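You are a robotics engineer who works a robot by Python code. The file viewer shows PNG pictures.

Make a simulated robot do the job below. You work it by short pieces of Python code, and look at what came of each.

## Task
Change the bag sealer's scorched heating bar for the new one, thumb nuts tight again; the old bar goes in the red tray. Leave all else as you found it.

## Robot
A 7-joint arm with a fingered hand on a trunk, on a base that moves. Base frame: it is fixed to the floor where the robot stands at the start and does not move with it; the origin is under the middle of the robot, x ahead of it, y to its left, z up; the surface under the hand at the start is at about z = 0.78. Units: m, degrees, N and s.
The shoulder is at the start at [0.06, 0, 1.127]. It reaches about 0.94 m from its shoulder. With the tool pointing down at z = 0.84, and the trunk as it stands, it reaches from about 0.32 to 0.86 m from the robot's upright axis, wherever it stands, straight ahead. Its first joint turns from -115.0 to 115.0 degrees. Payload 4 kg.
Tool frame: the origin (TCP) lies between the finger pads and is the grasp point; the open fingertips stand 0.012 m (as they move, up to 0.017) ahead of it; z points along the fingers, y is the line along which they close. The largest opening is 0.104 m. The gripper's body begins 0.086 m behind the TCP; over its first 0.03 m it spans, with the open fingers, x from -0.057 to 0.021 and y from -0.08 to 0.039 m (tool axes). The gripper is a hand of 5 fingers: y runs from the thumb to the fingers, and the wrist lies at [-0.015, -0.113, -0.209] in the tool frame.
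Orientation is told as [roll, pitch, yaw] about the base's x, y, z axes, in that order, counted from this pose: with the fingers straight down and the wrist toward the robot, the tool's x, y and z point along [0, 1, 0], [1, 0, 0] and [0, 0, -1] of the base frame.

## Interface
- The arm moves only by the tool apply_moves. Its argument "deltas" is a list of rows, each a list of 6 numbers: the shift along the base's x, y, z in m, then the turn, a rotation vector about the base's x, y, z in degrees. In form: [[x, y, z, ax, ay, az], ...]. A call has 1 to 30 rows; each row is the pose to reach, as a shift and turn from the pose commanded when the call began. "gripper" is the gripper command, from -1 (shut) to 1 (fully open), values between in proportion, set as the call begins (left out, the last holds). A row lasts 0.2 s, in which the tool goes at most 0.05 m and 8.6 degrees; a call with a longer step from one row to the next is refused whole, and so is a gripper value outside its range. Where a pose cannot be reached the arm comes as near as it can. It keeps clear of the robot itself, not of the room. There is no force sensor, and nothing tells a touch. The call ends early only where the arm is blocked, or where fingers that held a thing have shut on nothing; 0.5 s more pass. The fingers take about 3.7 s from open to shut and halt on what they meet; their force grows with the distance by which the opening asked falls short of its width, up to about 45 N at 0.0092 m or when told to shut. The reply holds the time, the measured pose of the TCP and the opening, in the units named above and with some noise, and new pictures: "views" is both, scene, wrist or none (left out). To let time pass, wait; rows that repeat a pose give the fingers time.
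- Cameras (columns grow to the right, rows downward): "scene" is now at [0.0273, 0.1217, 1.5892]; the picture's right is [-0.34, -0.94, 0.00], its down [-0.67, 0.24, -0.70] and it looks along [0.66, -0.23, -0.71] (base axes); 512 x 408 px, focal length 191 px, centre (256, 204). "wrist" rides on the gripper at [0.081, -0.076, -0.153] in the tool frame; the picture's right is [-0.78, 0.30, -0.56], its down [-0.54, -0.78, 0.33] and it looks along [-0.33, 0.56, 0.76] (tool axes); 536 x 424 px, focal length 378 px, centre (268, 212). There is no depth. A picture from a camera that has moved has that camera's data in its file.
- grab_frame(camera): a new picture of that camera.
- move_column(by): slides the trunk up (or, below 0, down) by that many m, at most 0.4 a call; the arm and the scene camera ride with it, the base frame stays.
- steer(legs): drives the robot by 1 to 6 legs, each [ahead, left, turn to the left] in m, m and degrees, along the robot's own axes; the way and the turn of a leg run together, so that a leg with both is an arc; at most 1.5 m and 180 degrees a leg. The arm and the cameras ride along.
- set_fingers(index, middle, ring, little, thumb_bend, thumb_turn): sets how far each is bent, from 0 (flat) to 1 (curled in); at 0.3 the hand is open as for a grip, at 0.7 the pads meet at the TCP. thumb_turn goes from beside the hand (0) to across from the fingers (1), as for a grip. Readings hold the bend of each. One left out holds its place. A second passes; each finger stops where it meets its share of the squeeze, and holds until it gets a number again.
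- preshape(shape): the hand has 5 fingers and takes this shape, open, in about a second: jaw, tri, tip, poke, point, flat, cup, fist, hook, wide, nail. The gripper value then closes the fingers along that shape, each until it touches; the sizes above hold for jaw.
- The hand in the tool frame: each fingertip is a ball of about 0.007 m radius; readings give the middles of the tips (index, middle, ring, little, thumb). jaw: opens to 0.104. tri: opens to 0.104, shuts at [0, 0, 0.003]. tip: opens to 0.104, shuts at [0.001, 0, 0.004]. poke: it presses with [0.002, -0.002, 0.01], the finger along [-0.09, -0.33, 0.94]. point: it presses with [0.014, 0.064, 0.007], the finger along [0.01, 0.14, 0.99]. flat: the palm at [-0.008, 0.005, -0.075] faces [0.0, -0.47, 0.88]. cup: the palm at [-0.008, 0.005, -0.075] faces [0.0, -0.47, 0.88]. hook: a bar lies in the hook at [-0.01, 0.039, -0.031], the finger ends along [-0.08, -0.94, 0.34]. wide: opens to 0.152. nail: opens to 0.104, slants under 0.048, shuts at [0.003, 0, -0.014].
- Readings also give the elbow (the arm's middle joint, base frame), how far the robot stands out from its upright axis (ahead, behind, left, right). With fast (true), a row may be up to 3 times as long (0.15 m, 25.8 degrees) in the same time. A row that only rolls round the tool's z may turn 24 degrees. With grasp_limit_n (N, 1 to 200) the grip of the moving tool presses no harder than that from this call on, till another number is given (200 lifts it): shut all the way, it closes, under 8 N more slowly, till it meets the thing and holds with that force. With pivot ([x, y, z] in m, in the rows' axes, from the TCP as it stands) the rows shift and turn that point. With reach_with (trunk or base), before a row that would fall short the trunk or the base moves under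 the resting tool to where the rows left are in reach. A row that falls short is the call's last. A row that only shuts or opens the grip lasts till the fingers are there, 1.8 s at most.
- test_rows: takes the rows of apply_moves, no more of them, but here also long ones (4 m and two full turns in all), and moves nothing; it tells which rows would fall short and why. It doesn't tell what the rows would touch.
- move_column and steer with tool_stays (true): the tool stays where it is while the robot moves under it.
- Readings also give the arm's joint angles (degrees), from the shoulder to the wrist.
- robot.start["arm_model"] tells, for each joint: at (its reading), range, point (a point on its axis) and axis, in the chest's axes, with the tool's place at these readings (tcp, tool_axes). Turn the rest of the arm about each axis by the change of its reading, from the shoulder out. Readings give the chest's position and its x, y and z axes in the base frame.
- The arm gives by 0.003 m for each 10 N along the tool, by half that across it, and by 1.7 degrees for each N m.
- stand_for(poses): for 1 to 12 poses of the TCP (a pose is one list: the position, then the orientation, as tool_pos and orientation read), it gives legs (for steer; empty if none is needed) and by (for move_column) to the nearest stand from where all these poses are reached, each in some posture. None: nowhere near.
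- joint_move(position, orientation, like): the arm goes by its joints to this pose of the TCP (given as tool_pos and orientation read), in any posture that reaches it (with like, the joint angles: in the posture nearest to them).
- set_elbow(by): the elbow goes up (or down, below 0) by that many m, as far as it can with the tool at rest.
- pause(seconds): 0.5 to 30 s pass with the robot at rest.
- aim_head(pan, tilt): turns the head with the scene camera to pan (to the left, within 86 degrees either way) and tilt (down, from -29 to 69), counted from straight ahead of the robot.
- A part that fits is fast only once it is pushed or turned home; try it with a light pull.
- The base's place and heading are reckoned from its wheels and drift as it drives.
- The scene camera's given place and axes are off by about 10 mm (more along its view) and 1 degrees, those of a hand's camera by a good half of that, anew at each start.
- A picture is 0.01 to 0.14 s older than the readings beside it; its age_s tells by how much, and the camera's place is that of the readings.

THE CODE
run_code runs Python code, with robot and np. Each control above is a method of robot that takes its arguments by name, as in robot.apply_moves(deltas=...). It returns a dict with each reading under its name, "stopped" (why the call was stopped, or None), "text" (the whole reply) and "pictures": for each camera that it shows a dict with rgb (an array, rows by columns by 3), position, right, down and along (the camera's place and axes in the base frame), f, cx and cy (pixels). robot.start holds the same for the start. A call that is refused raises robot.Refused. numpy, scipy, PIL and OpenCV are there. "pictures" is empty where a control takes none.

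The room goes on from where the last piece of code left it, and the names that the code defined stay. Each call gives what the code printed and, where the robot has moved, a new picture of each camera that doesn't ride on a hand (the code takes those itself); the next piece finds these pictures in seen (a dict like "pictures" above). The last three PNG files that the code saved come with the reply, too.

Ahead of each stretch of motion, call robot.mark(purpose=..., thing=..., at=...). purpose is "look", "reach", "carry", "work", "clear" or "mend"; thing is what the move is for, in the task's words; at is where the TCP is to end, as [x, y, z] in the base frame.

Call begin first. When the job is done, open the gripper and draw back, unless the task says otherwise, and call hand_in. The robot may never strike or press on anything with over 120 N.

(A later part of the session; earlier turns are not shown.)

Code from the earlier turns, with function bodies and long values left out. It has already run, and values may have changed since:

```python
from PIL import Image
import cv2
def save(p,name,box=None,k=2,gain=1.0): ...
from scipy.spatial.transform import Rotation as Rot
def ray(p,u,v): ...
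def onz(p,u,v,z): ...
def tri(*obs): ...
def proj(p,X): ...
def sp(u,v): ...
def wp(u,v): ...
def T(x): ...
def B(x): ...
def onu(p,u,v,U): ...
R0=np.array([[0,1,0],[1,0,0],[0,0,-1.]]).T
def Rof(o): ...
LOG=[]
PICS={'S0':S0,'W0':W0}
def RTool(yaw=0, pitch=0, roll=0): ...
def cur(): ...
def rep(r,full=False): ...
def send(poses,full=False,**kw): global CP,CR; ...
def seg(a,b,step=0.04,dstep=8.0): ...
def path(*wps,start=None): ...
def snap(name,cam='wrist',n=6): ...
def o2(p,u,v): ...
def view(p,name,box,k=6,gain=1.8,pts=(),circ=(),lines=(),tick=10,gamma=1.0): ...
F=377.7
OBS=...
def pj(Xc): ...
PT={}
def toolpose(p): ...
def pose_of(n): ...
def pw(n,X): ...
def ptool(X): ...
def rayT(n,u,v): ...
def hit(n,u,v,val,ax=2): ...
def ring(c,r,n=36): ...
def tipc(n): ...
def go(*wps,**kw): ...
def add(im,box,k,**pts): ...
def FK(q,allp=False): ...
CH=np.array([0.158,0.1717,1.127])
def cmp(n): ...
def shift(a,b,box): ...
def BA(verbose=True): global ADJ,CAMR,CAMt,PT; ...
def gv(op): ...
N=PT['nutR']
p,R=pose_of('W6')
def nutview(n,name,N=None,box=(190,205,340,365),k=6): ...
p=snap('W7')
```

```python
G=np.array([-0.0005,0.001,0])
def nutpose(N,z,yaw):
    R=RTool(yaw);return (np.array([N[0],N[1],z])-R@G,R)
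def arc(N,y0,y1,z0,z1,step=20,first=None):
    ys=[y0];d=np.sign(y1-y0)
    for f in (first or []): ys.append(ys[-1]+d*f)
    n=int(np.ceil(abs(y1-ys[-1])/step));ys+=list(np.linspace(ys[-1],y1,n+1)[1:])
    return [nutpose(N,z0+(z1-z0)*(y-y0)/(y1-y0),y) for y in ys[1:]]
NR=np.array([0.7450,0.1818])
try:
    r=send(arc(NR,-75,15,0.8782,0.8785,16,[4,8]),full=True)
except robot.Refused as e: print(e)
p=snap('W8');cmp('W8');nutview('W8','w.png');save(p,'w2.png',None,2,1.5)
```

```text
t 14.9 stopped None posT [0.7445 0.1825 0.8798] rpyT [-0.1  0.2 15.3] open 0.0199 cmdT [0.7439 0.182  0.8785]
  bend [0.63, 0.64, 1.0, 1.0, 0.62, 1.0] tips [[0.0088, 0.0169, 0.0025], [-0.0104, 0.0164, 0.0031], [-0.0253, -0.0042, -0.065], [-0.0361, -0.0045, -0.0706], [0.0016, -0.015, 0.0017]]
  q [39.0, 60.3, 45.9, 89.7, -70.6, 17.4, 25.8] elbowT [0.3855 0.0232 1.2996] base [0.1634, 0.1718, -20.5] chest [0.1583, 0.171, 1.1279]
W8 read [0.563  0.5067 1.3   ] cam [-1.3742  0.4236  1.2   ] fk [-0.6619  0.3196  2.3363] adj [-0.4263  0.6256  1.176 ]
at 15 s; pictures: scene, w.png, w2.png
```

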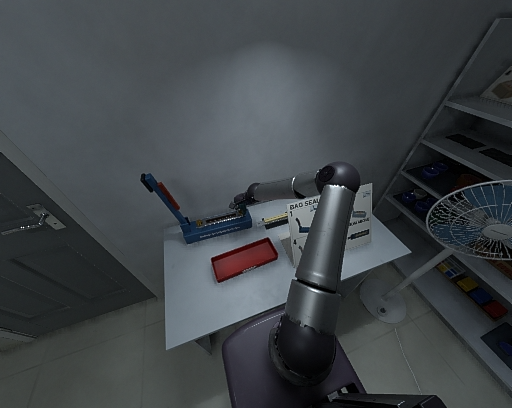

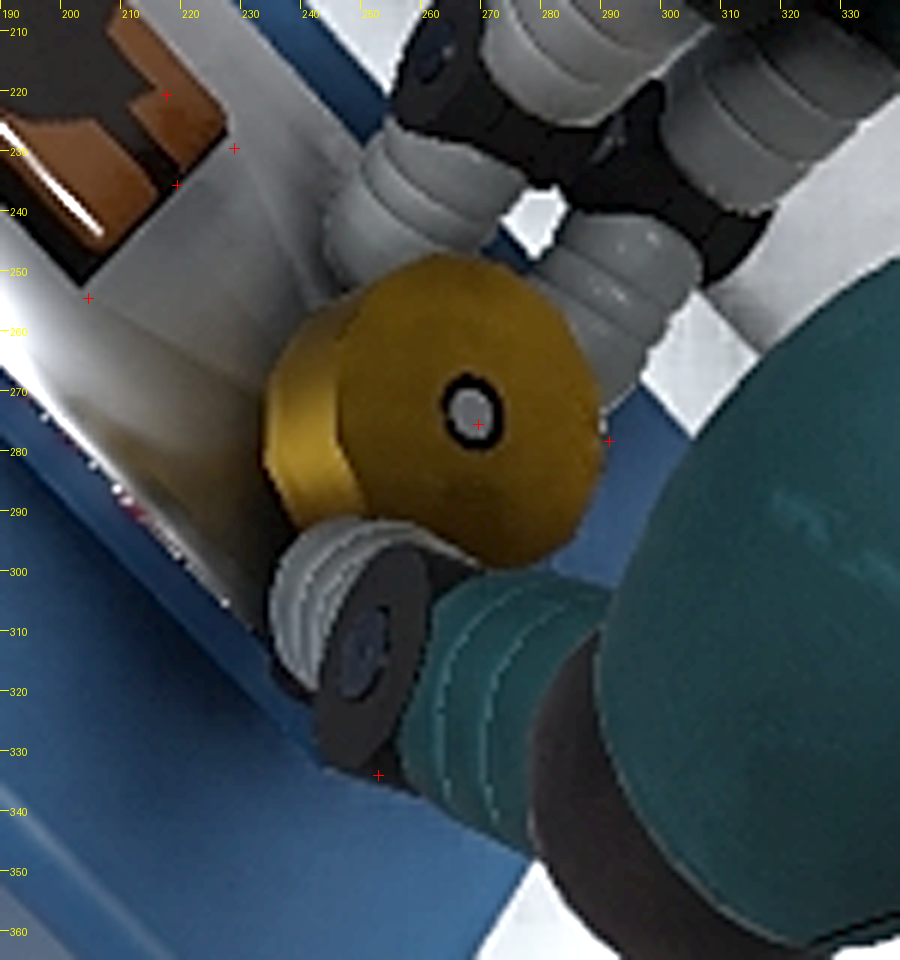

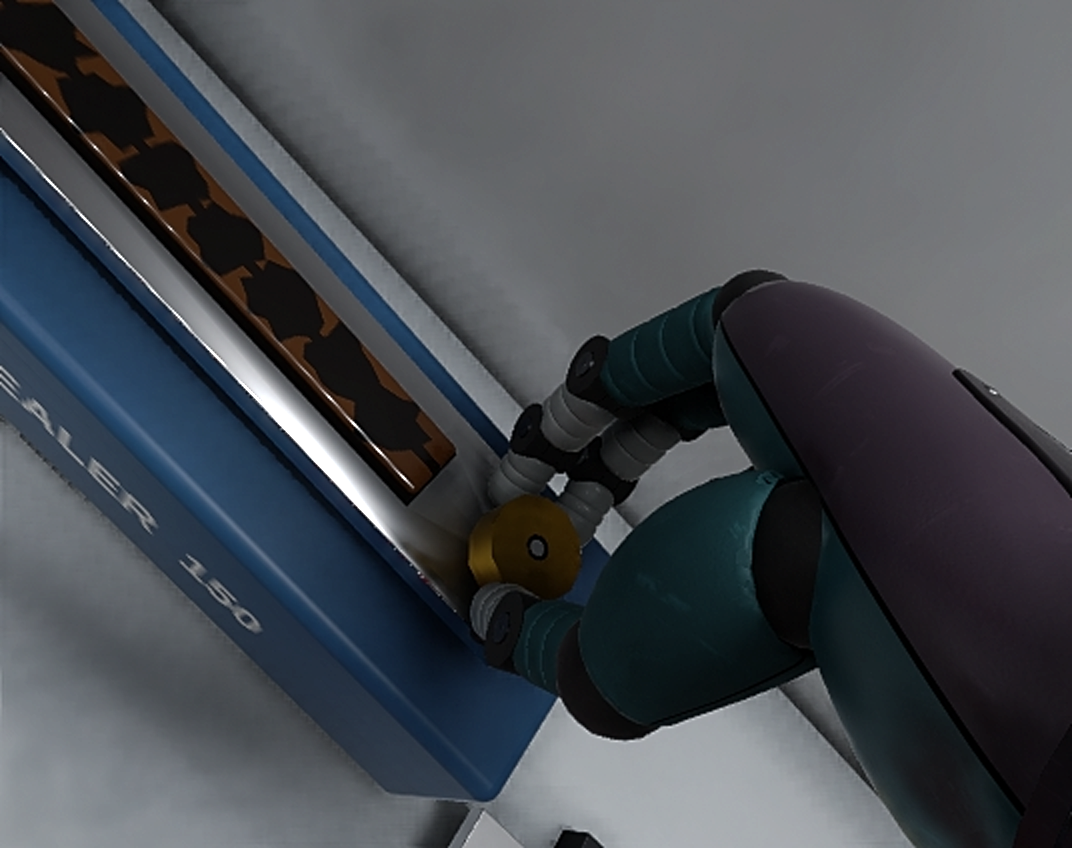

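```python
add('W7',(190,205),6,nutR=(470,427),plBR=(322,175),wBR=(91,618))
add('W8',(190,205),6,nutR=(471,413),wFR=(81,290),rdgE=(168,175),rdgS=(157,85))
r=send(arc(NR,15,85,0.8785,0.8787,18),full=True)
p=snap('W9');cmp('W9');nutview('W9','w.png');save(p,'w2.png',None,2,1.5)
```

```text
t 16.5 stopped None posT [0.7458 0.1801 0.8805] rpyT [ 0.  -0.5 85. ] open 0.019 cmdT [0.7444 0.1808 0.8787]
  bend [0.62, 0.62, 1.0, 1.0, 0.63, 1.0] tips [[0.0096, 0.0178, 0.0043], [-0.009, 0.0183, 0.0037], [-0.0253, -0.0042, -0.065], [-0.0361, -0.0045, -0.0706], [-0.0014, -0.0153, 0.0018]]
  q [41.4, 90.5, 83.2, 55.7, -49.8, 74.0, -78.7] elbowT [ 0.4139 -0.0207  1.1247] base [0.1634, 0.1718, -20.5] chest [0.1586, 0.1716, 1.127]
W9 read [ 1.3522 -0.7169  1.8   ] cam [-0.3183 -2.7644  0.2   ] fk [-1.0362 -0.8     1.4904] adj [ 0.5343 -1.1255  1.2889]
at 17 s; pictures: scene, w.png, w2.png
```

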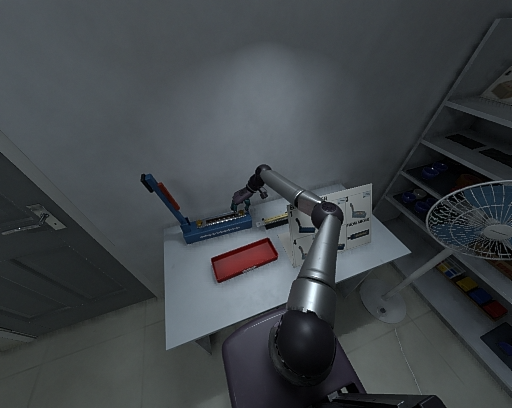

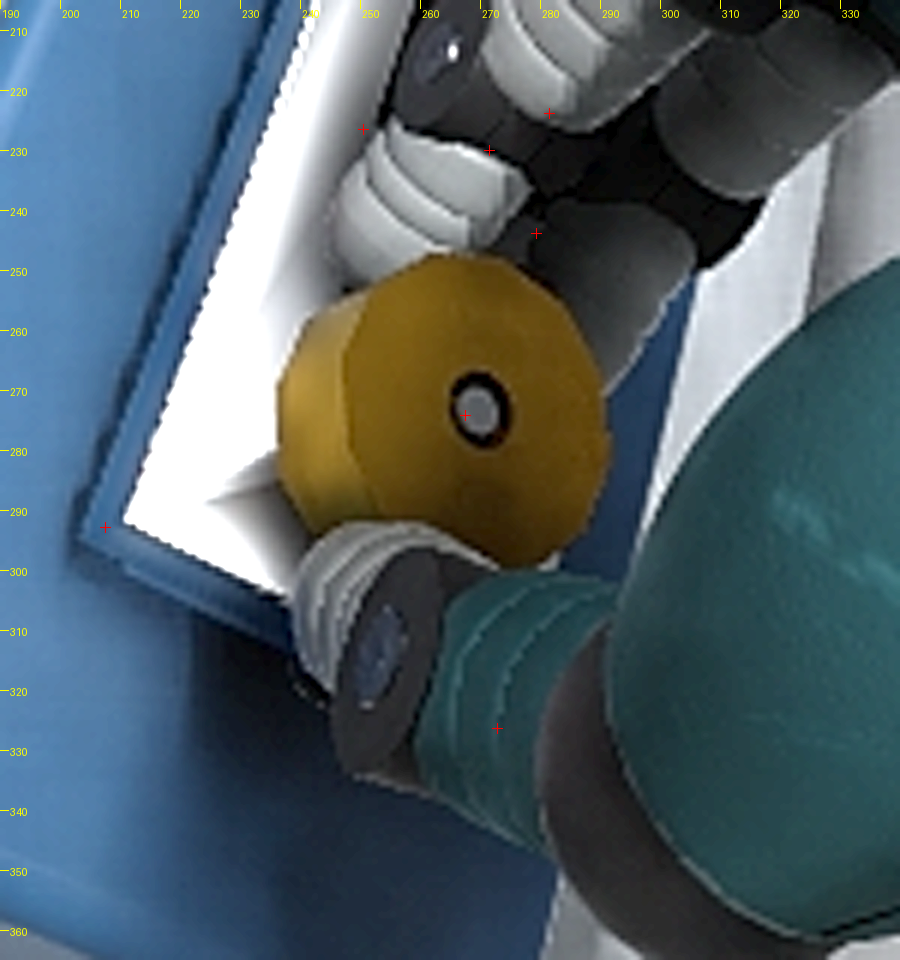

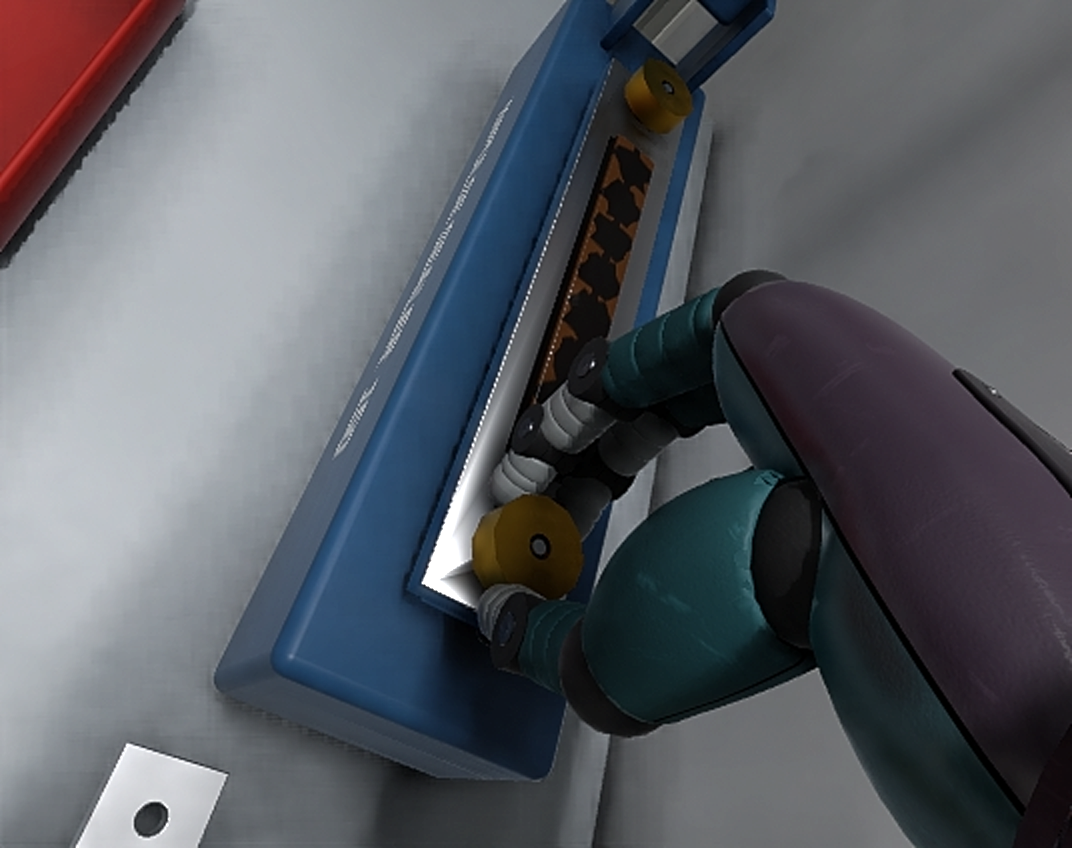

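```python
add('W9',(190,205),6,nutR=(479,410),plFR=(122,524))
add('W9',(0,0),2,nutL=(668,88),holeL=(151,819),plFL=(612,59),wFL=(611,136))
s_=BA()
from scipy.ndimage import map_coordinates
from scipy.spatial import ConvexHull
def yellow(rgb):
    a=rgb.astype(float);return (a[...,0]-a[...,2])/(a[...,0]+a[...,2]+12)
def PJ(X):
    Xc=(np.asarray(X)-CAMt)@CAMR;return np.stack([268+F*Xc[:,0]/Xc[:,2],212+F*Xc[:,1]/Xc[:,2]],1)
def polar(n,c_px,ztool):
    # unwrap the nut's top face round its centre, in the tool frame
    d=CAMR@np.array([(c_px[0]-268)/F,(c_px[1]-212)/F,1]);c=CAMt+d*(ztool-CAMt[2])/d[2]
    an=np.radians(np.arange(0,360,1.));rr=np.linspace(0.011,0.015,81)
    X=np.array([c+[r_*np.cos(a),r_*np.sin(a),0] for r_ in rr for a in an]);uv=PJ(X)-0.5
    im=np.stack([map_coordinates(PICS[n]['rgb'][...,k].astype(float),[uv[:,1],uv[:,0]],order=3) for k in range(3)],1).reshape(81,360,3)
    return c,im
ims=[]
for n in ['W5','W6','W7','W8','W9']:
    p,R=pose_of(n);zt=(R.T@(PT['nutR']-p));c,im=polar(n,OBS['nutR'][n],zt[2]);print(n,zt);cmp(n)
    im=np.clip(255*(np.clip(im,0,255)/255)**0.8*2.2,0,255).astype(np.uint8);im=cv2.resize(im,None,fx=3,fy=2);im[:10,::90]=(255,0,0);im[-2:]=255;ims.append(im)
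Image.fromarray(np.vstack(ims)).save('w.png')
```

```text
cost 19.66933804947468 cam [-0.0006 -0.0049 -0.0034] [ 0.2739  0.2291 -0.0102] sd [0.0008 0.0007 0.0011] base [ 0.0017 -0.0039] 0.0200941093860952
nutR [0.7456 0.1823 0.8814] [0.0003 0.0003 0.0008]
nutL [0.7528 0.3917 0.8813] [0.001  0.001  0.0008]
holeL [0.6993 0.1041 0.8038] [0.0005 0.0005 0.0012]
plFR [0.7241 0.1662 0.8658] [0.0003 0.0003 0.0008]
plBR [0.7654 0.1645 0.8655] [0.0003 0.0005 0.0009]
wFR [0.7362 0.2117 0.8659] [0.0004 0.0004 0.0009]
wBR [0.7571 0.2109 0.8662] [0.0004 0.0004 0.0009]
plFL [0.7326 0.4092 0.8656] [0.0011 0.001  0.0009]
wFL [0.7413 0.3632 0.8664] [0.0009 0.0009 0.0009]
brk [0.7286 0.4371 0.8548] [0.0024 0.0012 0.0026]
rdgE [0.747  0.2134 0.8711] [0.0004 0.0004 0.0009]
rdgS [0.7516 0.2195 0.8726] [0.0004 0.0004 0.0009]
W5 [-0.0004 -0.0002  0.0025]
W5 read [ 0.8218 -0.9777  3.3   ] cam [-0.1496 -0.1087  3.6   ] fk [0.3367 0.6444 4.0947] adj [ 0.5381 -0.5038  3.3386]
W6 [-0.0011 -0.     -0.002 ]
W6 read [ 1.8397 -1.3806  1.4   ] cam [1.731  0.3345 0.9   ] fk [ 0.3137 -0.7873  1.6026] adj [1.412  0.2206 1.3424]
W7 [-0.0002  0.0004 -0.0024]
W7 read [0.7148 0.9977 0.4   ] cam [0.2305 1.4054 0.4   ] fk [-0.7607  0.1381  1.3726] adj [0.6402 0.5805 0.7443]
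W8 [-0.0004  0.0019 -0.0016]
W8 read [0.563  0.5067 1.3   ] cam [-1.3742  0.4236  1.2   ] fk [-0.6619  0.3196  2.3363] adj [-0.2404  0.1707  1.3186]
W9 [-0.001   0.0026 -0.0016]
W9 read [ 1.3522 -0.7169  1.8   ] cam [-0.3183 -2.7644  0.2   ] fk [-1.0362 -0.8     1.4904] adj [-0.0912 -1.0189  1.0882]
at 17 s; pictures: w.png
```

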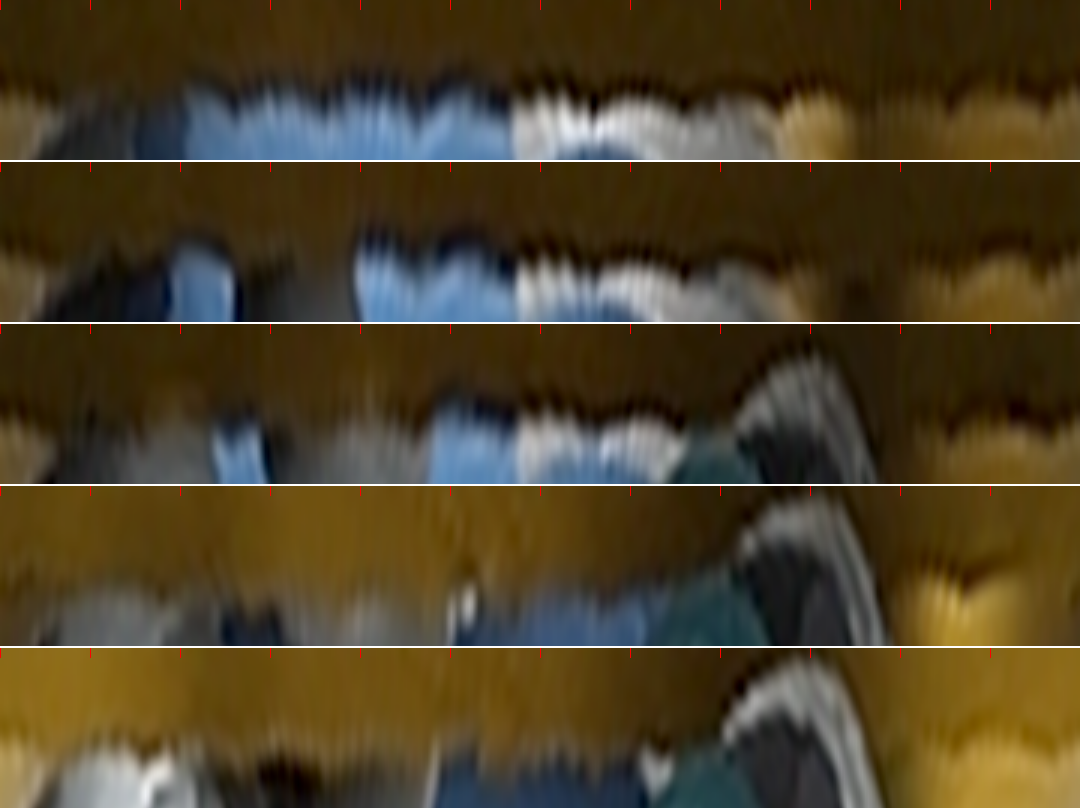

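```python
G=np.array([-0.0005,0.0015,0]);NR=np.array([0.7454,0.1823])
r=send([nutpose(NR,0.8795,85)],gripper=gv(0.031),full=True)
r=robot.move_column(by=0.14,tool_stays=True);rep(r,True)
p=snap('W10');nutview('W10','w.png');CH[2]+=0.14;cmp('W10')
```

```text
t 18.6 stopped None posT [0.7445 0.1797 0.8807] rpyT [ 0.2 -0.2 85.3] open 0.0318 cmdT [0.7448 0.1808 0.8795]
  bend [0.58, 0.58, 0.95, 0.96, 0.57, 1.0] tips [[0.0095, 0.0237, 0.004], [-0.0084, 0.0229, 0.0035], [-0.0254, -0.0069, -0.0553], [-0.0369, -0.0084, -0.061], [-0.0002, -0.0227, 0.0027]]
  q [41.0, 90.3, 83.1, 55.3, -49.8, 74.3, -78.6] elbowT [ 0.4102 -0.0179  1.1264] base [0.1634, 0.1718, -20.5] chest [0.1583, 0.1712, 1.127]
t 21.4 stopped None posT [0.7445 0.1798 0.8802] rpyT [ 0.2 -0.2 85.3] open 0.0318 cmdT [0.7448 0.1808 0.8795]
  bend [0.58, 0.58, 0.95, 0.96, 0.57, 1.0] tips [[0.0095, 0.0237, 0.004], [-0.0084, 0.0229, 0.0035], [-0.0254, -0.0069, -0.0553], [-0.0369, -0.0084, -0.061], [-0.0002, -0.0227, 0.0027]]
  q [37.3, 103.0, 80.0, 46.4, -53.8, 68.3, -88.1] elbowT [0.4189 0.0046 1.1859] base [0.1634, 0.1718, -20.5] chest [0.1593, 0.1715, 1.2657]
W10 read [-0.26   -1.0694  0.7   ] cam [ 0.3244 -1.1256  0.6   ] fk [-0.7138  0.0533  3.3801] adj [-0.4064 -0.664   0.5967]
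at 21 s; pictures: scene, w.png
```

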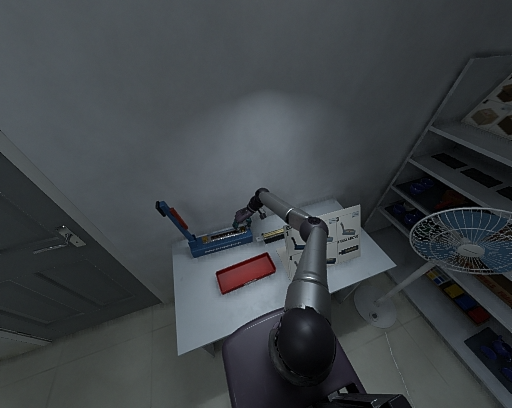

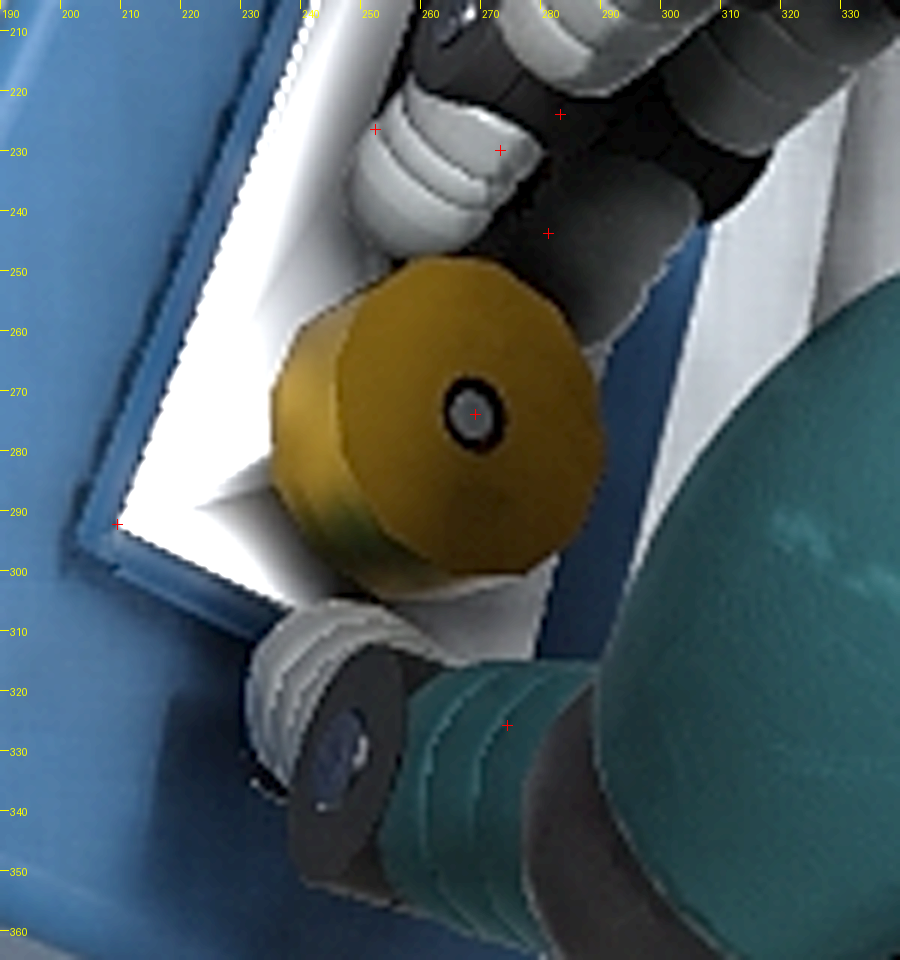

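```python
r=send(arc(NR,85,-75,0.8795,0.8790,23))
r=send([nutpose(NR,0.8785,-75)],gripper=gv(0.012),grasp_limit_n=14,full=True)
p=snap('W11');cmp('W11');a=nutview('W11',None,box=(215,225,315,335))
r=send(arc(NR,-75,85,0.8785,0.8805,23),full=True)
p=snap('W12');cmp('W12');b=nutview('W12',None,box=(200,225,315,335))
Image.fromarray(np.hstack([a,b])).save('w.png')
```

```text
t 24.6 stopped None posT [0.7451 0.1825 0.88  ] rpyT [ -0.2  -0.2 -74.9] open 0.0298 cmdT [0.7455 0.1839 0.879 ]
t 26.0 stopped None posT [0.7449 0.1836 0.8794] rpyT [ -0.2  -0.2 -74.8] open 0.0209 cmdT [0.7455 0.1839 0.8785]
  bend [0.63, 0.62, 0.99, 1.0, 0.62, 1.0] tips [[0.0091, 0.0171, 0.0047], [-0.0093, 0.0172, 0.0039], [-0.0241, -0.0074, -0.0625], [-0.036, -0.0079, -0.0673], [0.0, -0.0173, 0.0024]]
  q [-35.5, 87.8, -52.6, 67.1, 26.0, 40.0, 80.2] elbowT [0.4344 0.4172 1.2801] base [0.1634, 0.1718, -20.5] chest [0.1607, 0.1722, 1.2677]
W11 read [-0.5489 -0.322   0.9   ] cam [ 1.0082  1.7865 -0.4   ] fk [-0.7416 -0.974   3.0991] adj [0.2281 0.3136 0.5104]
t 28.7 stopped None posT [0.7456 0.1811 0.879 ] rpyT [ 0.  -0.2 85.2] open 0.0194 cmdT [0.7448 0.1808 0.8805]
  bend [0.62, 0.62, 1.0, 1.0, 0.62, 1.0] tips [[0.0091, 0.0171, 0.0047], [-0.0083, 0.0178, 0.004], [-0.0246, -0.0041, -0.0645], [-0.0374, -0.0056, -0.0711], [-0.0006, -0.0169, 0.0033]]
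  q [37.3, 100.7, 74.6, 47.2, -47.9, 65.9, -89.6] elbowT [0.4207 0.0033 1.2003] base [0.1634, 0.1719, -20.5] chest [0.1606, 0.1708, 1.2659]
W12 read [ 0.8417  0.2893 -1.5   ] cam [-1.2385 -2.9715 -0.4   ] fk [-1.5323 -0.6874  2.1144] adj [-0.279  -0.8613 -0.779 ]
at 29 s; pictures: scene, w.png
```

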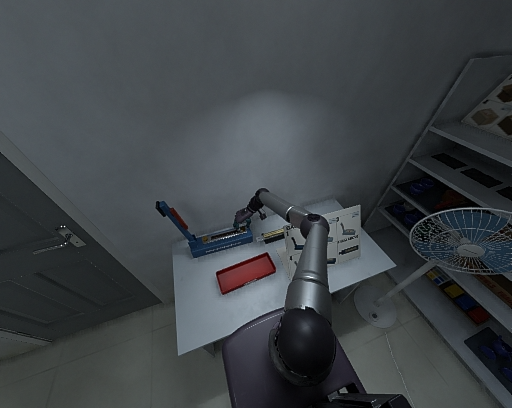

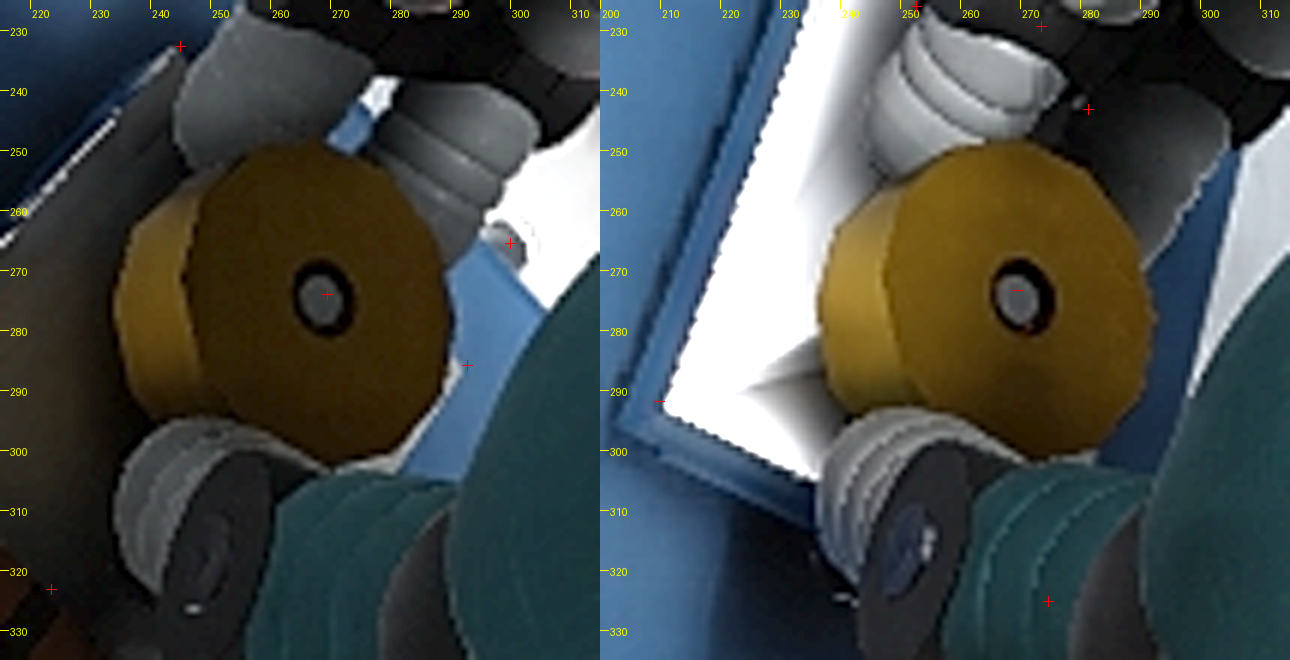

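```python
NS=[12]
def unscrew(N,y0,y1,z,lift=0.0025,box=(200,225,315,335)):
    yaw=Rot.from_matrix(cur()[1]@R0.T).as_euler('xyz',degrees=True)[2]
    r=send([nutpose(N,z+0.0007,yaw)],gripper=gv(0.031))
    r=send(arc(N,yaw,y0,z+0.0007,z,23));assert not r['stopped']
    r=send([nutpose(N,z,y0)],gripper=gv(0.012))
    r=send(arc(N,y0,y1,z,z+lift,23),full=True);assert not r['stopped']
    NS[0]+=1;n='W%d'%NS[0];snap(n);cmp(n);return nutview(n,'w.png',box=box)
unscrew(NR,-75,85,0.8788)
```

```text
t 30.3 stopped None posT [0.7459 0.1817 0.8816] rpyT [ 0.1 -0.1 85.1] open 0.0306 cmdT [0.7448 0.1808 0.8795]
t 33.5 stopped None posT [0.7463 0.182  0.8793] rpyT [ -0.1  -0.1 -74.9] open 0.0314 cmdT [0.7455 0.1839 0.8788]
t 35.0 stopped None posT [0.7458 0.1824 0.8792] rpyT [ -0.1  -0.1 -74.9] open 0.0192 cmdT [0.7455 0.1839 0.8788]
t 37.4 stopped None posT [0.7461 0.1793 0.8815] rpyT [-0.5 -0.5 84.9] open 0.019 cmdT [0.7448 0.1808 0.8813]
  bend [0.61, 0.63, 1.0, 1.0, 0.63, 1.0] tips [[0.009, 0.018, 0.0048], [-0.0092, 0.0168, 0.0041], [-0.0249, -0.0038, -0.0659], [-0.0372, -0.0046, -0.0713], [-0.0013, -0.0158, 0.0027]]
  q [37.0, 98.8, 70.3, 47.6, -42.6, 64.1, -91.2] elbowT [0.424  0.006  1.2146] base [0.1634, 0.1719, -20.5] chest [0.1596, 0.1704, 1.2666]
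W13 read [ 1.3036 -1.5645  0.2   ] cam [-1.6742 -3.2365 -2.1   ] fk [-1.0358 -0.3535  2.2896] adj [ 0.4083 -1.8927 -0.3773]
at 37 s; pictures: scene, w.png
```

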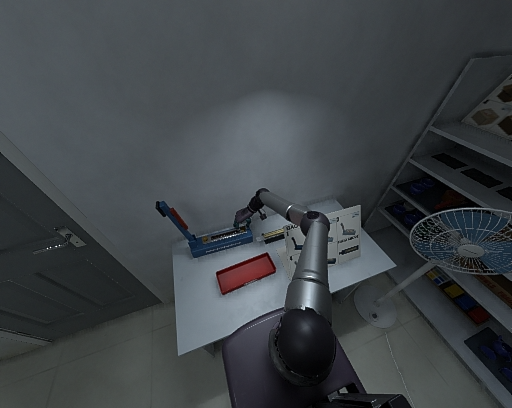

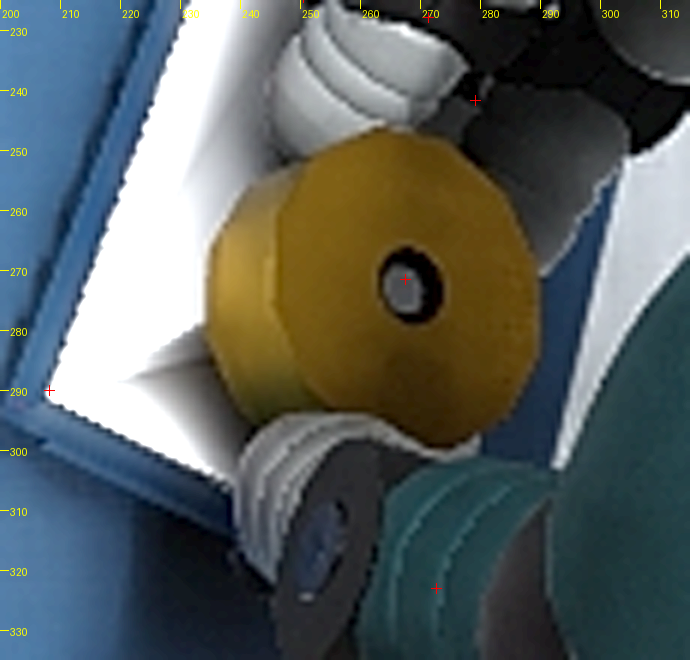

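```python
unscrew(NR,-75,85,0.8790,0.003)
```

```text
t 39.1 stopped None posT [0.7448 0.1801 0.8802] rpyT [-0.1  0.  85. ] open 0.0309 cmdT [0.7448 0.1808 0.8797]
t 42.2 stopped None posT [0.7452 0.1829 0.881 ] rpyT [ -0.1  -0.2 -74.7] open 0.0322 cmdT [0.7455 0.1839 0.879 ]
t 44.5 stopped None posT [0.7453 0.1826 0.8807] rpyT [ -0.1  -0.2 -74.7] open 0.0207 cmdT [0.7455 0.1839 0.879 ]
t 46.8 stopped None posT [0.7463 0.181  0.8813] rpyT [-0.2 -0.1 85.3] open 0.0187 cmdT [0.7448 0.1808 0.882 ]
  bend [0.62, 0.62, 1.0, 1.0, 0.63, 1.0] tips [[0.0097, 0.0163, 0.0039], [-0.0092, 0.0176, 0.0038], [-0.0249, -0.0053, -0.0653], [-0.0373, -0.0065, -0.0714], [-0.0016, -0.0158, 0.003]]
  q [36.3, 98.2, 68.6, 46.9, -40.7, 64.2, -92.1] elbowT [0.4264 0.0068 1.2187] base [0.1634, 0.172, -20.5] chest [0.1611, 0.1714, 1.2667]
W14 read [ 1.5424  0.1187 -0.7   ] cam [ 0.0259 -2.9369 -2.9   ] fk [-0.9447 -0.6283  0.5806] adj [ 0.8104 -0.9611 -1.5823]
at 47 s; pictures: scene, w.png
```

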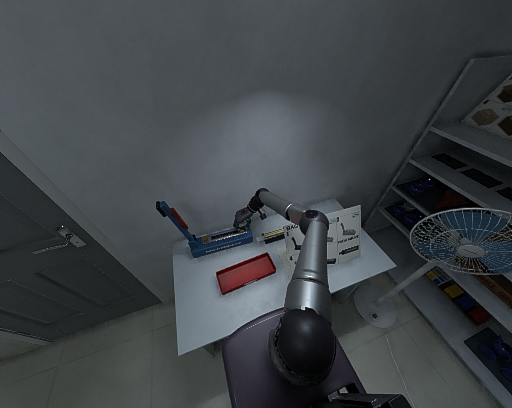

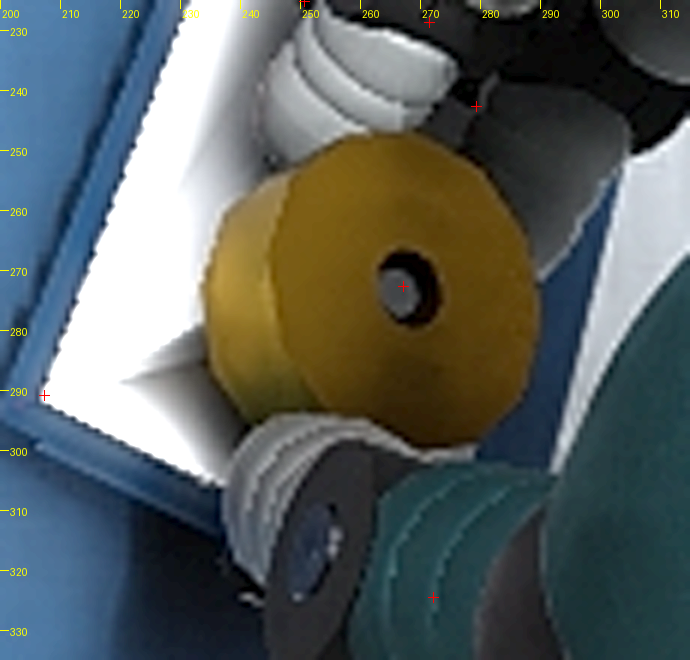

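```python
unscrew(NR,-75,85,0.8794,0.003)
```

```text
t 48.5 stopped None posT [0.7465 0.1809 0.8816] rpyT [ 0.   0.  85.2] open 0.0325 cmdT [0.7448 0.1808 0.8801]
t 51.8 stopped None posT [0.7454 0.1831 0.88  ] rpyT [ -0.2   0.1 -75.1] open 0.0306 cmdT [0.7455 0.1839 0.8794]
t 53.9 stopped None posT [0.7454 0.1833 0.8797] rpyT [ -0.2   0.1 -75. ] open 0.0203 cmdT [0.7455 0.1839 0.8794]
t 56.2 stopped None posT [0.7449 0.18   0.881 ] rpyT [ 0.  -0.2 85.2] open 0.0177 cmdT [0.7448 0.1808 0.8824]
  bend [0.61, 0.62, 1.0, 1.0, 0.63, 1.0] tips [[0.0095, 0.018, 0.0042], [-0.0091, 0.0167, 0.0046], [-0.0247, -0.0041, -0.0651], [-0.0371, -0.006, -0.0707], [-0.0022, -0.0156, 0.003]]
  q [36.6, 98.2, 69.3, 47.2, -41.5, 64.4, -91.5] elbowT [0.4281 0.0042 1.2158] base [0.1634, 0.172, -20.5] chest [0.1623, 0.1703, 1.2658]
W15 read [ 0.0817 -0.8386 -1.4   ] cam [ 0.4615 -2.672  -2.2   ] fk [-0.879  -1.4529  2.7555] adj [ 0.2159 -1.356  -1.6514]
at 56 s; pictures: scene, w.png
```

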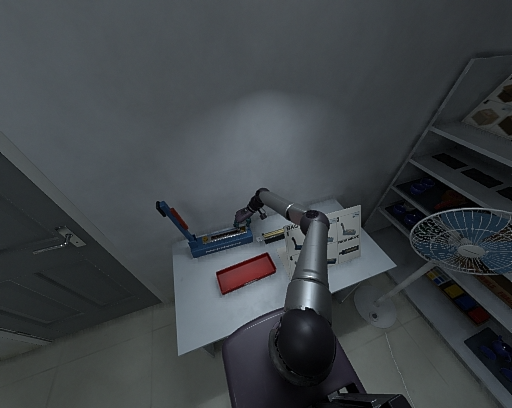

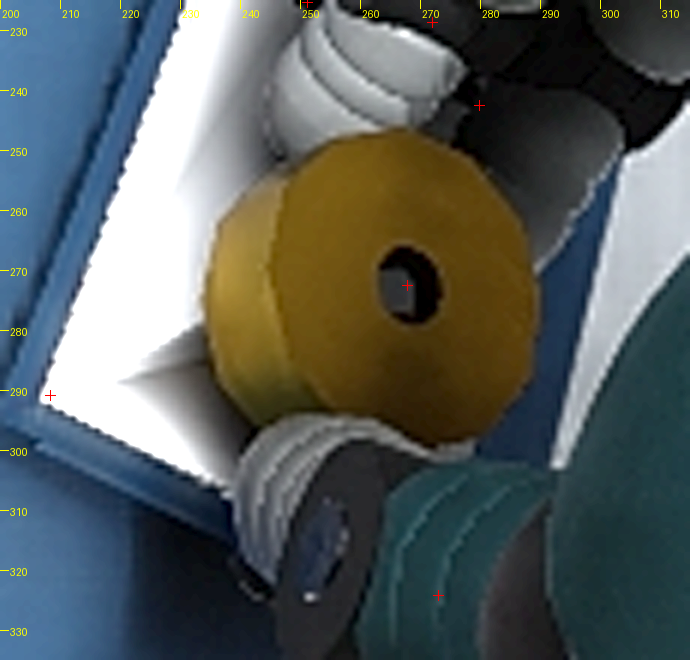

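```python
unscrew(NR,-75,85,0.8798,0.003)
```

```text
t 57.8 stopped None posT [0.7447 0.1813 0.8815] rpyT [ 0.2 -0.1 85. ] open 0.031 cmdT [0.7448 0.1808 0.8805]
t 60.3 stopped None posT [0.7464 0.1865 0.8835] rpyT [  0.1   0.  -74.9] open 0.0313 cmdT [0.7455 0.1839 0.8798]
t 62.6 stopped None posT [0.7469 0.1853 0.8821] rpyT [  0.2   0.1 -74.8] open 0.0226 cmdT [0.7455 0.1839 0.8798]
t 64.9 stopped None posT [0.7428 0.1794 0.8816] rpyT [ 0.1  0.1 85.3] open 0.0214 cmdT [0.7448 0.1808 0.8828]
  bend [0.62, 0.6, 1.0, 1.0, 0.63, 1.0] tips [[0.0085, 0.0165, 0.0045], [-0.0089, 0.021, 0.0028], [-0.0249, -0.004, -0.0658], [-0.037, -0.0061, -0.0714], [0.0012, -0.0143, 0.0024]]
  q [36.2, 97.5, 67.1, 47.4, -39.6, 63.8, -91.9] elbowT [0.4294 0.0097 1.2219] base [0.1634, 0.1719, -20.5] chest [0.158, 0.1707, 1.2672]
W16 read [-2.0198 -1.4971 -1.2   ] cam [-2.2297 -2.5873 -1.2   ] fk [-3.3347 -1.1671 -0.7974] adj [-2.4921 -1.9661 -1.3744]
at 65 s; pictures: scene, w.png
```

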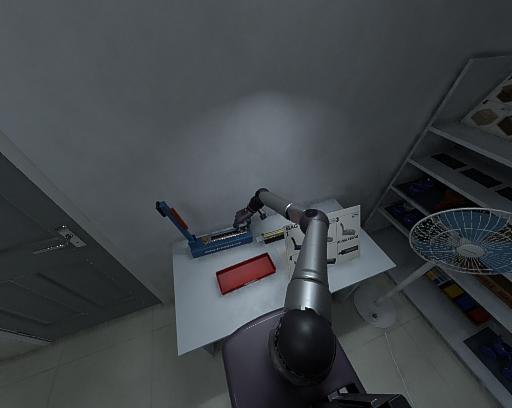

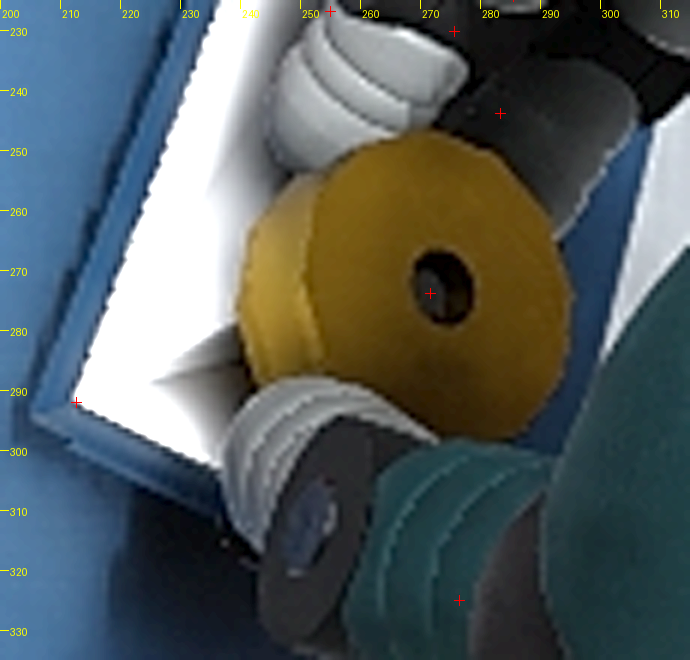

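```python
for l in LOG[-12:]: print(l['time'],l['joint angles'],l['chest position'])
def arc(N,y0,y1,z0,z1,step=20,first=None,last=None):
    ys=[y0];d=np.sign(y1-y0)
    for f in (first or []): ys.append(ys[-1]+d*f)
    ye=y1-d*sum(last or [])
    n=int(np.ceil(abs(ye-ys[-1])/step));ys+=list(np.linspace(ys[-1],ye,n+1)[1:])
    for f in (last or []): ys.append(ys[-1]+d*f)
    return [nutpose(N,z0+(z1-z0)*(y-y0)/(y1-y0),y) for y in ys[1:]]
def myyaw(): return Rot.from_matrix(cur()[1]@R0.T).as_euler('xyz',degrees=True)[2]
def unscrew(N,y0,y1,z,lift=0.0025,box=(200,225,315,335)):
    yaw=myyaw()
    r=send([nutpose(N,z+0.0007,yaw)],gripper=gv(0.031))
    r=send(arc(N,yaw,y0,z+0.0007,z,21,last=[13,5]),full=True);assert not r['stopped']
    r=send([nutpose(N,z,y0)],gripper=gv(0.012))
    r=send(arc(N,y0,y1,z,z+lift,21,first=[8],last=[8]),full=True);assert not r['stopped']
    NS[0]+=1;n='W%d'%NS[0];snap(n);cmp(n);return nutview(n,'w.png',box=box)
unscrew(NR,-75,85,0.8802,0.003)
```

```text
39.1 [36.6, 98.6, 69.9, 47.3, -42.6, 64.2, -90.8] [0.1599, 0.1715, 1.2664]
42.2 [-38.2, 91.2, -59.4, 67.7, 37.2, 42.3, 74.1] [0.159, 0.1721, 1.2647]
44.5 [-38.1, 91.2, -59.4, 67.6, 37.2, 42.4, 74.1] [0.1591, 0.1719, 1.2646]
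46.8 [36.3, 98.2, 68.6, 46.9, -40.7, 64.2, -92.1] [0.1611, 0.1714, 1.2667]
48.5 [35.8, 98.1, 68.4, 46.4, -40.6, 64.3, -91.9] [0.1589, 0.1716, 1.2659]
51.8 [-37.4, 91.0, -58.5, 66.7, 35.6, 42.6, 75.2] [0.1603, 0.1716, 1.2688]
53.9 [-37.4, 90.9, -58.4, 66.8, 35.6, 42.4, 75.1] [0.1608, 0.1716, 1.2687]
56.2 [36.6, 98.2, 69.3, 47.2, -41.5, 64.4, -91.5] [0.1623, 0.1703, 1.2658]
57.8 [36.2, 98.2, 69.0, 47.0, -41.3, 64.4, -91.1] [0.1593, 0.17, 1.2665]
60.3 [-38.3, 91.5, -59.9, 67.2, 37.9, 42.7, 74.1] [0.1599, 0.1728, 1.2685]
62.6 [-38.1, 91.5, -59.7, 67.3, 38.0, 42.5, 73.9] [0.1603, 0.1731, 1.2685]
64.9 [36.2, 97.5, 67.1, 47.4, -39.6, 63.8, -91.9] [0.158, 0.1707, 1.2672]
t 65.7 stopped None posT [0.7443 0.1786 0.8821] rpyT [ 0.   0.  85.2] open 0.0277 cmdT [0.7448 0.1808 0.8809]
t 68.3 stopped None posT [0.7459 0.1824 0.8825] rpyT [  0.1  -0.1 -74.9] open 0.0297 cmdT [0.7455 0.1839 0.8802]
  bend [0.58, 0.58, 0.95, 0.96, 0.59, 1.0] tips [[0.0093, 0.0236, 0.0035], [-0.0087, 0.022, 0.0042], [-0.0248, -0.0072, -0.0553], [-0.0369, -0.0088, -0.062], [0.0006, -0.0244, 0.0031]]
  q [-38.8, 92.6, -61.6, 67.4, 40.7, 43.1, 72.6] elbowT [0.4236 0.432  1.2517] base [0.1633, 0.1718, -20.5] chest [0.1599, 0.1723, 1.2689]
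t 69.8 stopped None posT [0.7467 0.1836 0.8822] rpyT [  0.    0.  -74.8] open 0.0195 cmdT [0.7455 0.1839 0.8802]
t 72.3 stopped None posT [0.7453 0.1816 0.8822] rpyT [-0.3 -0.1 85.1] open 0.0185 cmdT [0.7448 0.1808 0.8832]
  bend [0.61, 0.63, 1.0, 1.0, 0.63, 1.0] tips [[0.0093, 0.0178, 0.004], [-0.0078, 0.017, 0.0044], [-0.0253, -0.0035, -0.0656], [-0.0362, -0.0054, -0.0702], [0.0002, -0.0157, 0.0029]]
  q [36.2, 96.8, 66.3, 47.7, -38.1, 63.2, -92.4] elbowT [0.426  0.0111 1.2276] base [0.1635, 0.1719, -20.5] chest [0.1606, 0.1707, 1.267]
W17 read [ 0.5768  0.725  -1.    ] cam [-0.4958 -1.2113 -2.1   ] fk [-0.9906 -0.3888  2.7541] adj [ 0.3233 -0.0419 -1.2971]
at 72 s; pictures: scene, w.png
```

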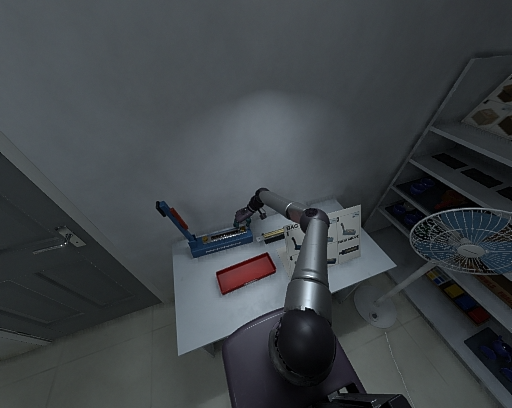

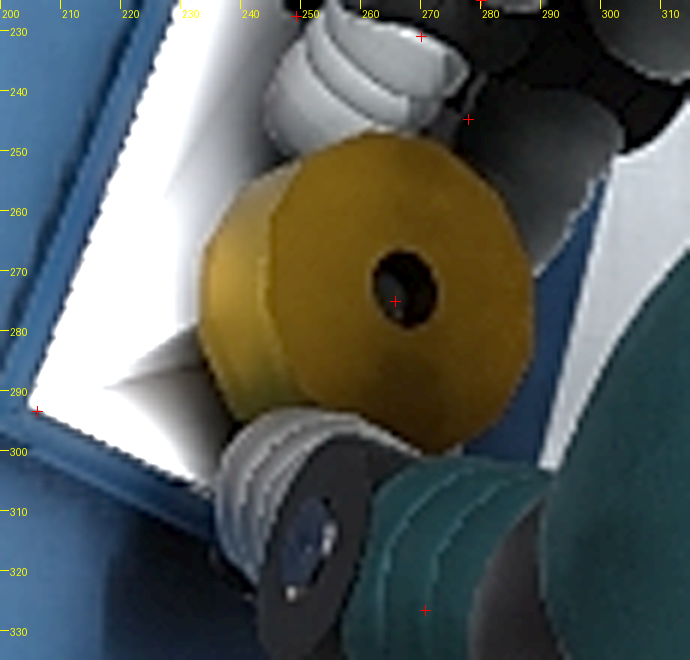

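```python
unscrew(NR,-75,85,0.8800,0.0035)
```

```text
t 74.0 stopped None posT [0.7439 0.1819 0.8816] rpyT [ 0.   0.2 85.2] open 0.0314 cmdT [0.7448 0.1808 0.8807]
t 77.4 stopped None posT [0.746  0.1827 0.8803] rpyT [ -0.1   0.1 -74.9] open 0.0301 cmdT [0.7455 0.1839 0.88  ]
  bend [0.58, 0.58, 0.95, 0.96, 0.59, 1.0] tips [[0.0095, 0.0236, 0.0039], [-0.0092, 0.0238, 0.0043], [-0.0249, -0.0072, -0.0549], [-0.0373, -0.0072, -0.062], [-0.0003, -0.0247, 0.0041]]
  q [-38.3, 92.0, -60.4, 67.2, 38.9, 42.9, 73.4] elbowT [0.4266 0.4282 1.254 ] base [0.1634, 0.1718, -20.5] chest [0.1602, 0.1726, 1.2678]
t 79.8 stopped None posT [0.7462 0.1839 0.8813] rpyT [ -0.2   0.  -74.9] open 0.0205 cmdT [0.7455 0.1839 0.88  ]
t 82.4 stopped None posT [0.7455 0.1813 0.8833] rpyT [-0.2 -0.2 85.4] open 0.0207 cmdT [0.7448 0.1808 0.8835]
  bend [0.63, 0.61, 1.0, 1.0, 0.62, 1.0] tips [[0.0087, 0.0171, 0.0027], [-0.009, 0.0192, 0.0055], [-0.025, -0.0039, -0.0649], [-0.0369, -0.0058, -0.0713], [0.0, -0.0156, 0.0014]]
  q [36.2, 97.0, 66.5, 47.6, -38.4, 63.5, -92.5] elbowT [0.4281 0.006  1.2257] base [0.1634, 0.1719, -20.5] chest [0.1603, 0.1706, 1.2675]
W18 read [ 0.7733  0.4773 -0.2   ] cam [-0.9736 -3.4071 -2.4   ] fk [-2.0704 -0.4047  1.4043] adj [-0.1583 -0.9623 -1.1058]
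at 82 s; pictures: scene, w.png
```

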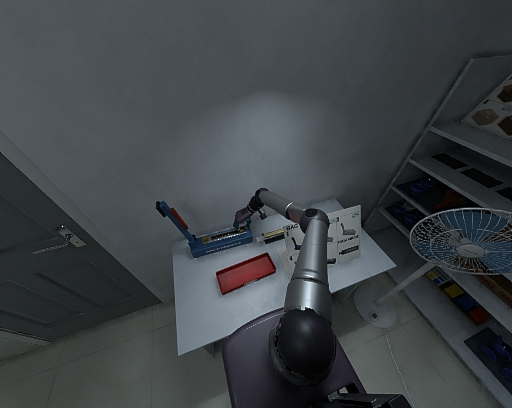

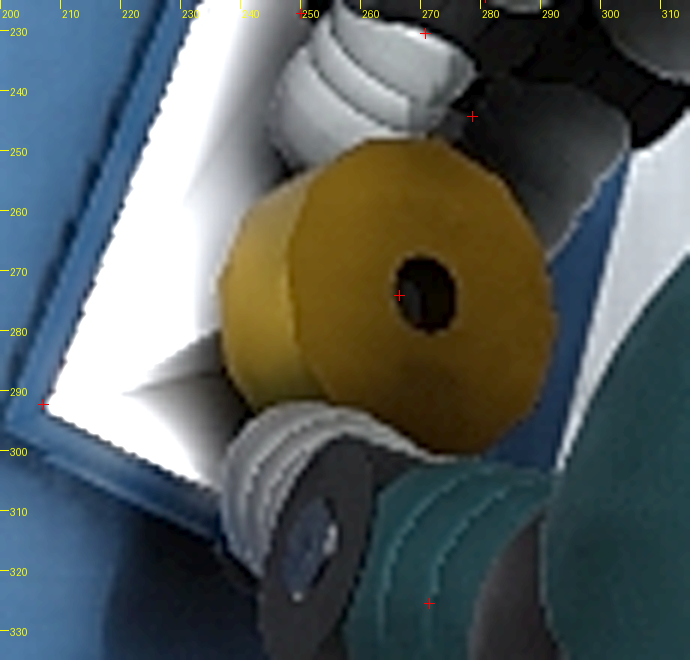

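```python
import time; t0=time.time()
unscrew(NR,-75,85,0.8804,0.0035)
print(time.time()-t0)
```

```text
t 84.1 stopped None posT [0.7449 0.1815 0.8838] rpyT [-0.  -0.1 85.1] open 0.0304 cmdT [0.7448 0.1808 0.8811]
t 87.7 stopped None posT [0.7454 0.1847 0.881 ] rpyT [  0.   -0.3 -74.9] open 0.0309 cmdT [0.7455 0.1839 0.8804]
  bend [0.58, 0.58, 0.95, 0.96, 0.58, 1.0] tips [[0.0086, 0.0216, 0.004], [-0.0086, 0.0232, 0.0045], [-0.0253, -0.0075, -0.0563], [-0.0372, -0.0082, -0.0617], [0.0, -0.0233, 0.0025]]
  q [-38.4, 92.2, -60.8, 67.0, 38.9, 43.4, 73.8] elbowT [0.4217 0.4289 1.2511] base [0.1634, 0.1718, -20.5] chest [0.159, 0.1724, 1.2677]
t 89.1 stopped None posT [0.7453 0.1849 0.8806] rpyT [  0.   -0.1 -74.9] open 0.021 cmdT [0.7455 0.1839 0.8804]
t 91.6 stopped None posT [0.7456 0.1795 0.882 ] rpyT [-0.1 -0.3 85.2] open 0.0192 cmdT [0.7448 0.1808 0.8839]
  bend [0.62, 0.63, 1.0, 1.0, 0.63, 1.0] tips [[0.0086, 0.0182, 0.0043], [-0.0102, 0.017, 0.004], [-0.0248, -0.0043, -0.0653], [-0.0371, -0.0056, -0.0713], [-0.0004, -0.0171, 0.003]]
  q [36.2, 97.3, 66.8, 47.3, -38.5, 63.5, -92.5] elbowT [0.4282 0.0063 1.2239] base [0.1634, 0.1719, -20.5] chest [0.1608, 0.1703, 1.2683]
W19 read [ 0.7909 -1.3254 -1.9   ] cam [ 0.9314 -2.501  -2.3   ] fk [-1.2621 -0.4201  0.0295] adj [ 0.9014 -1.3098 -1.8033]
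14.529506921768188
at 92 s; pictures: scene, w.png
```

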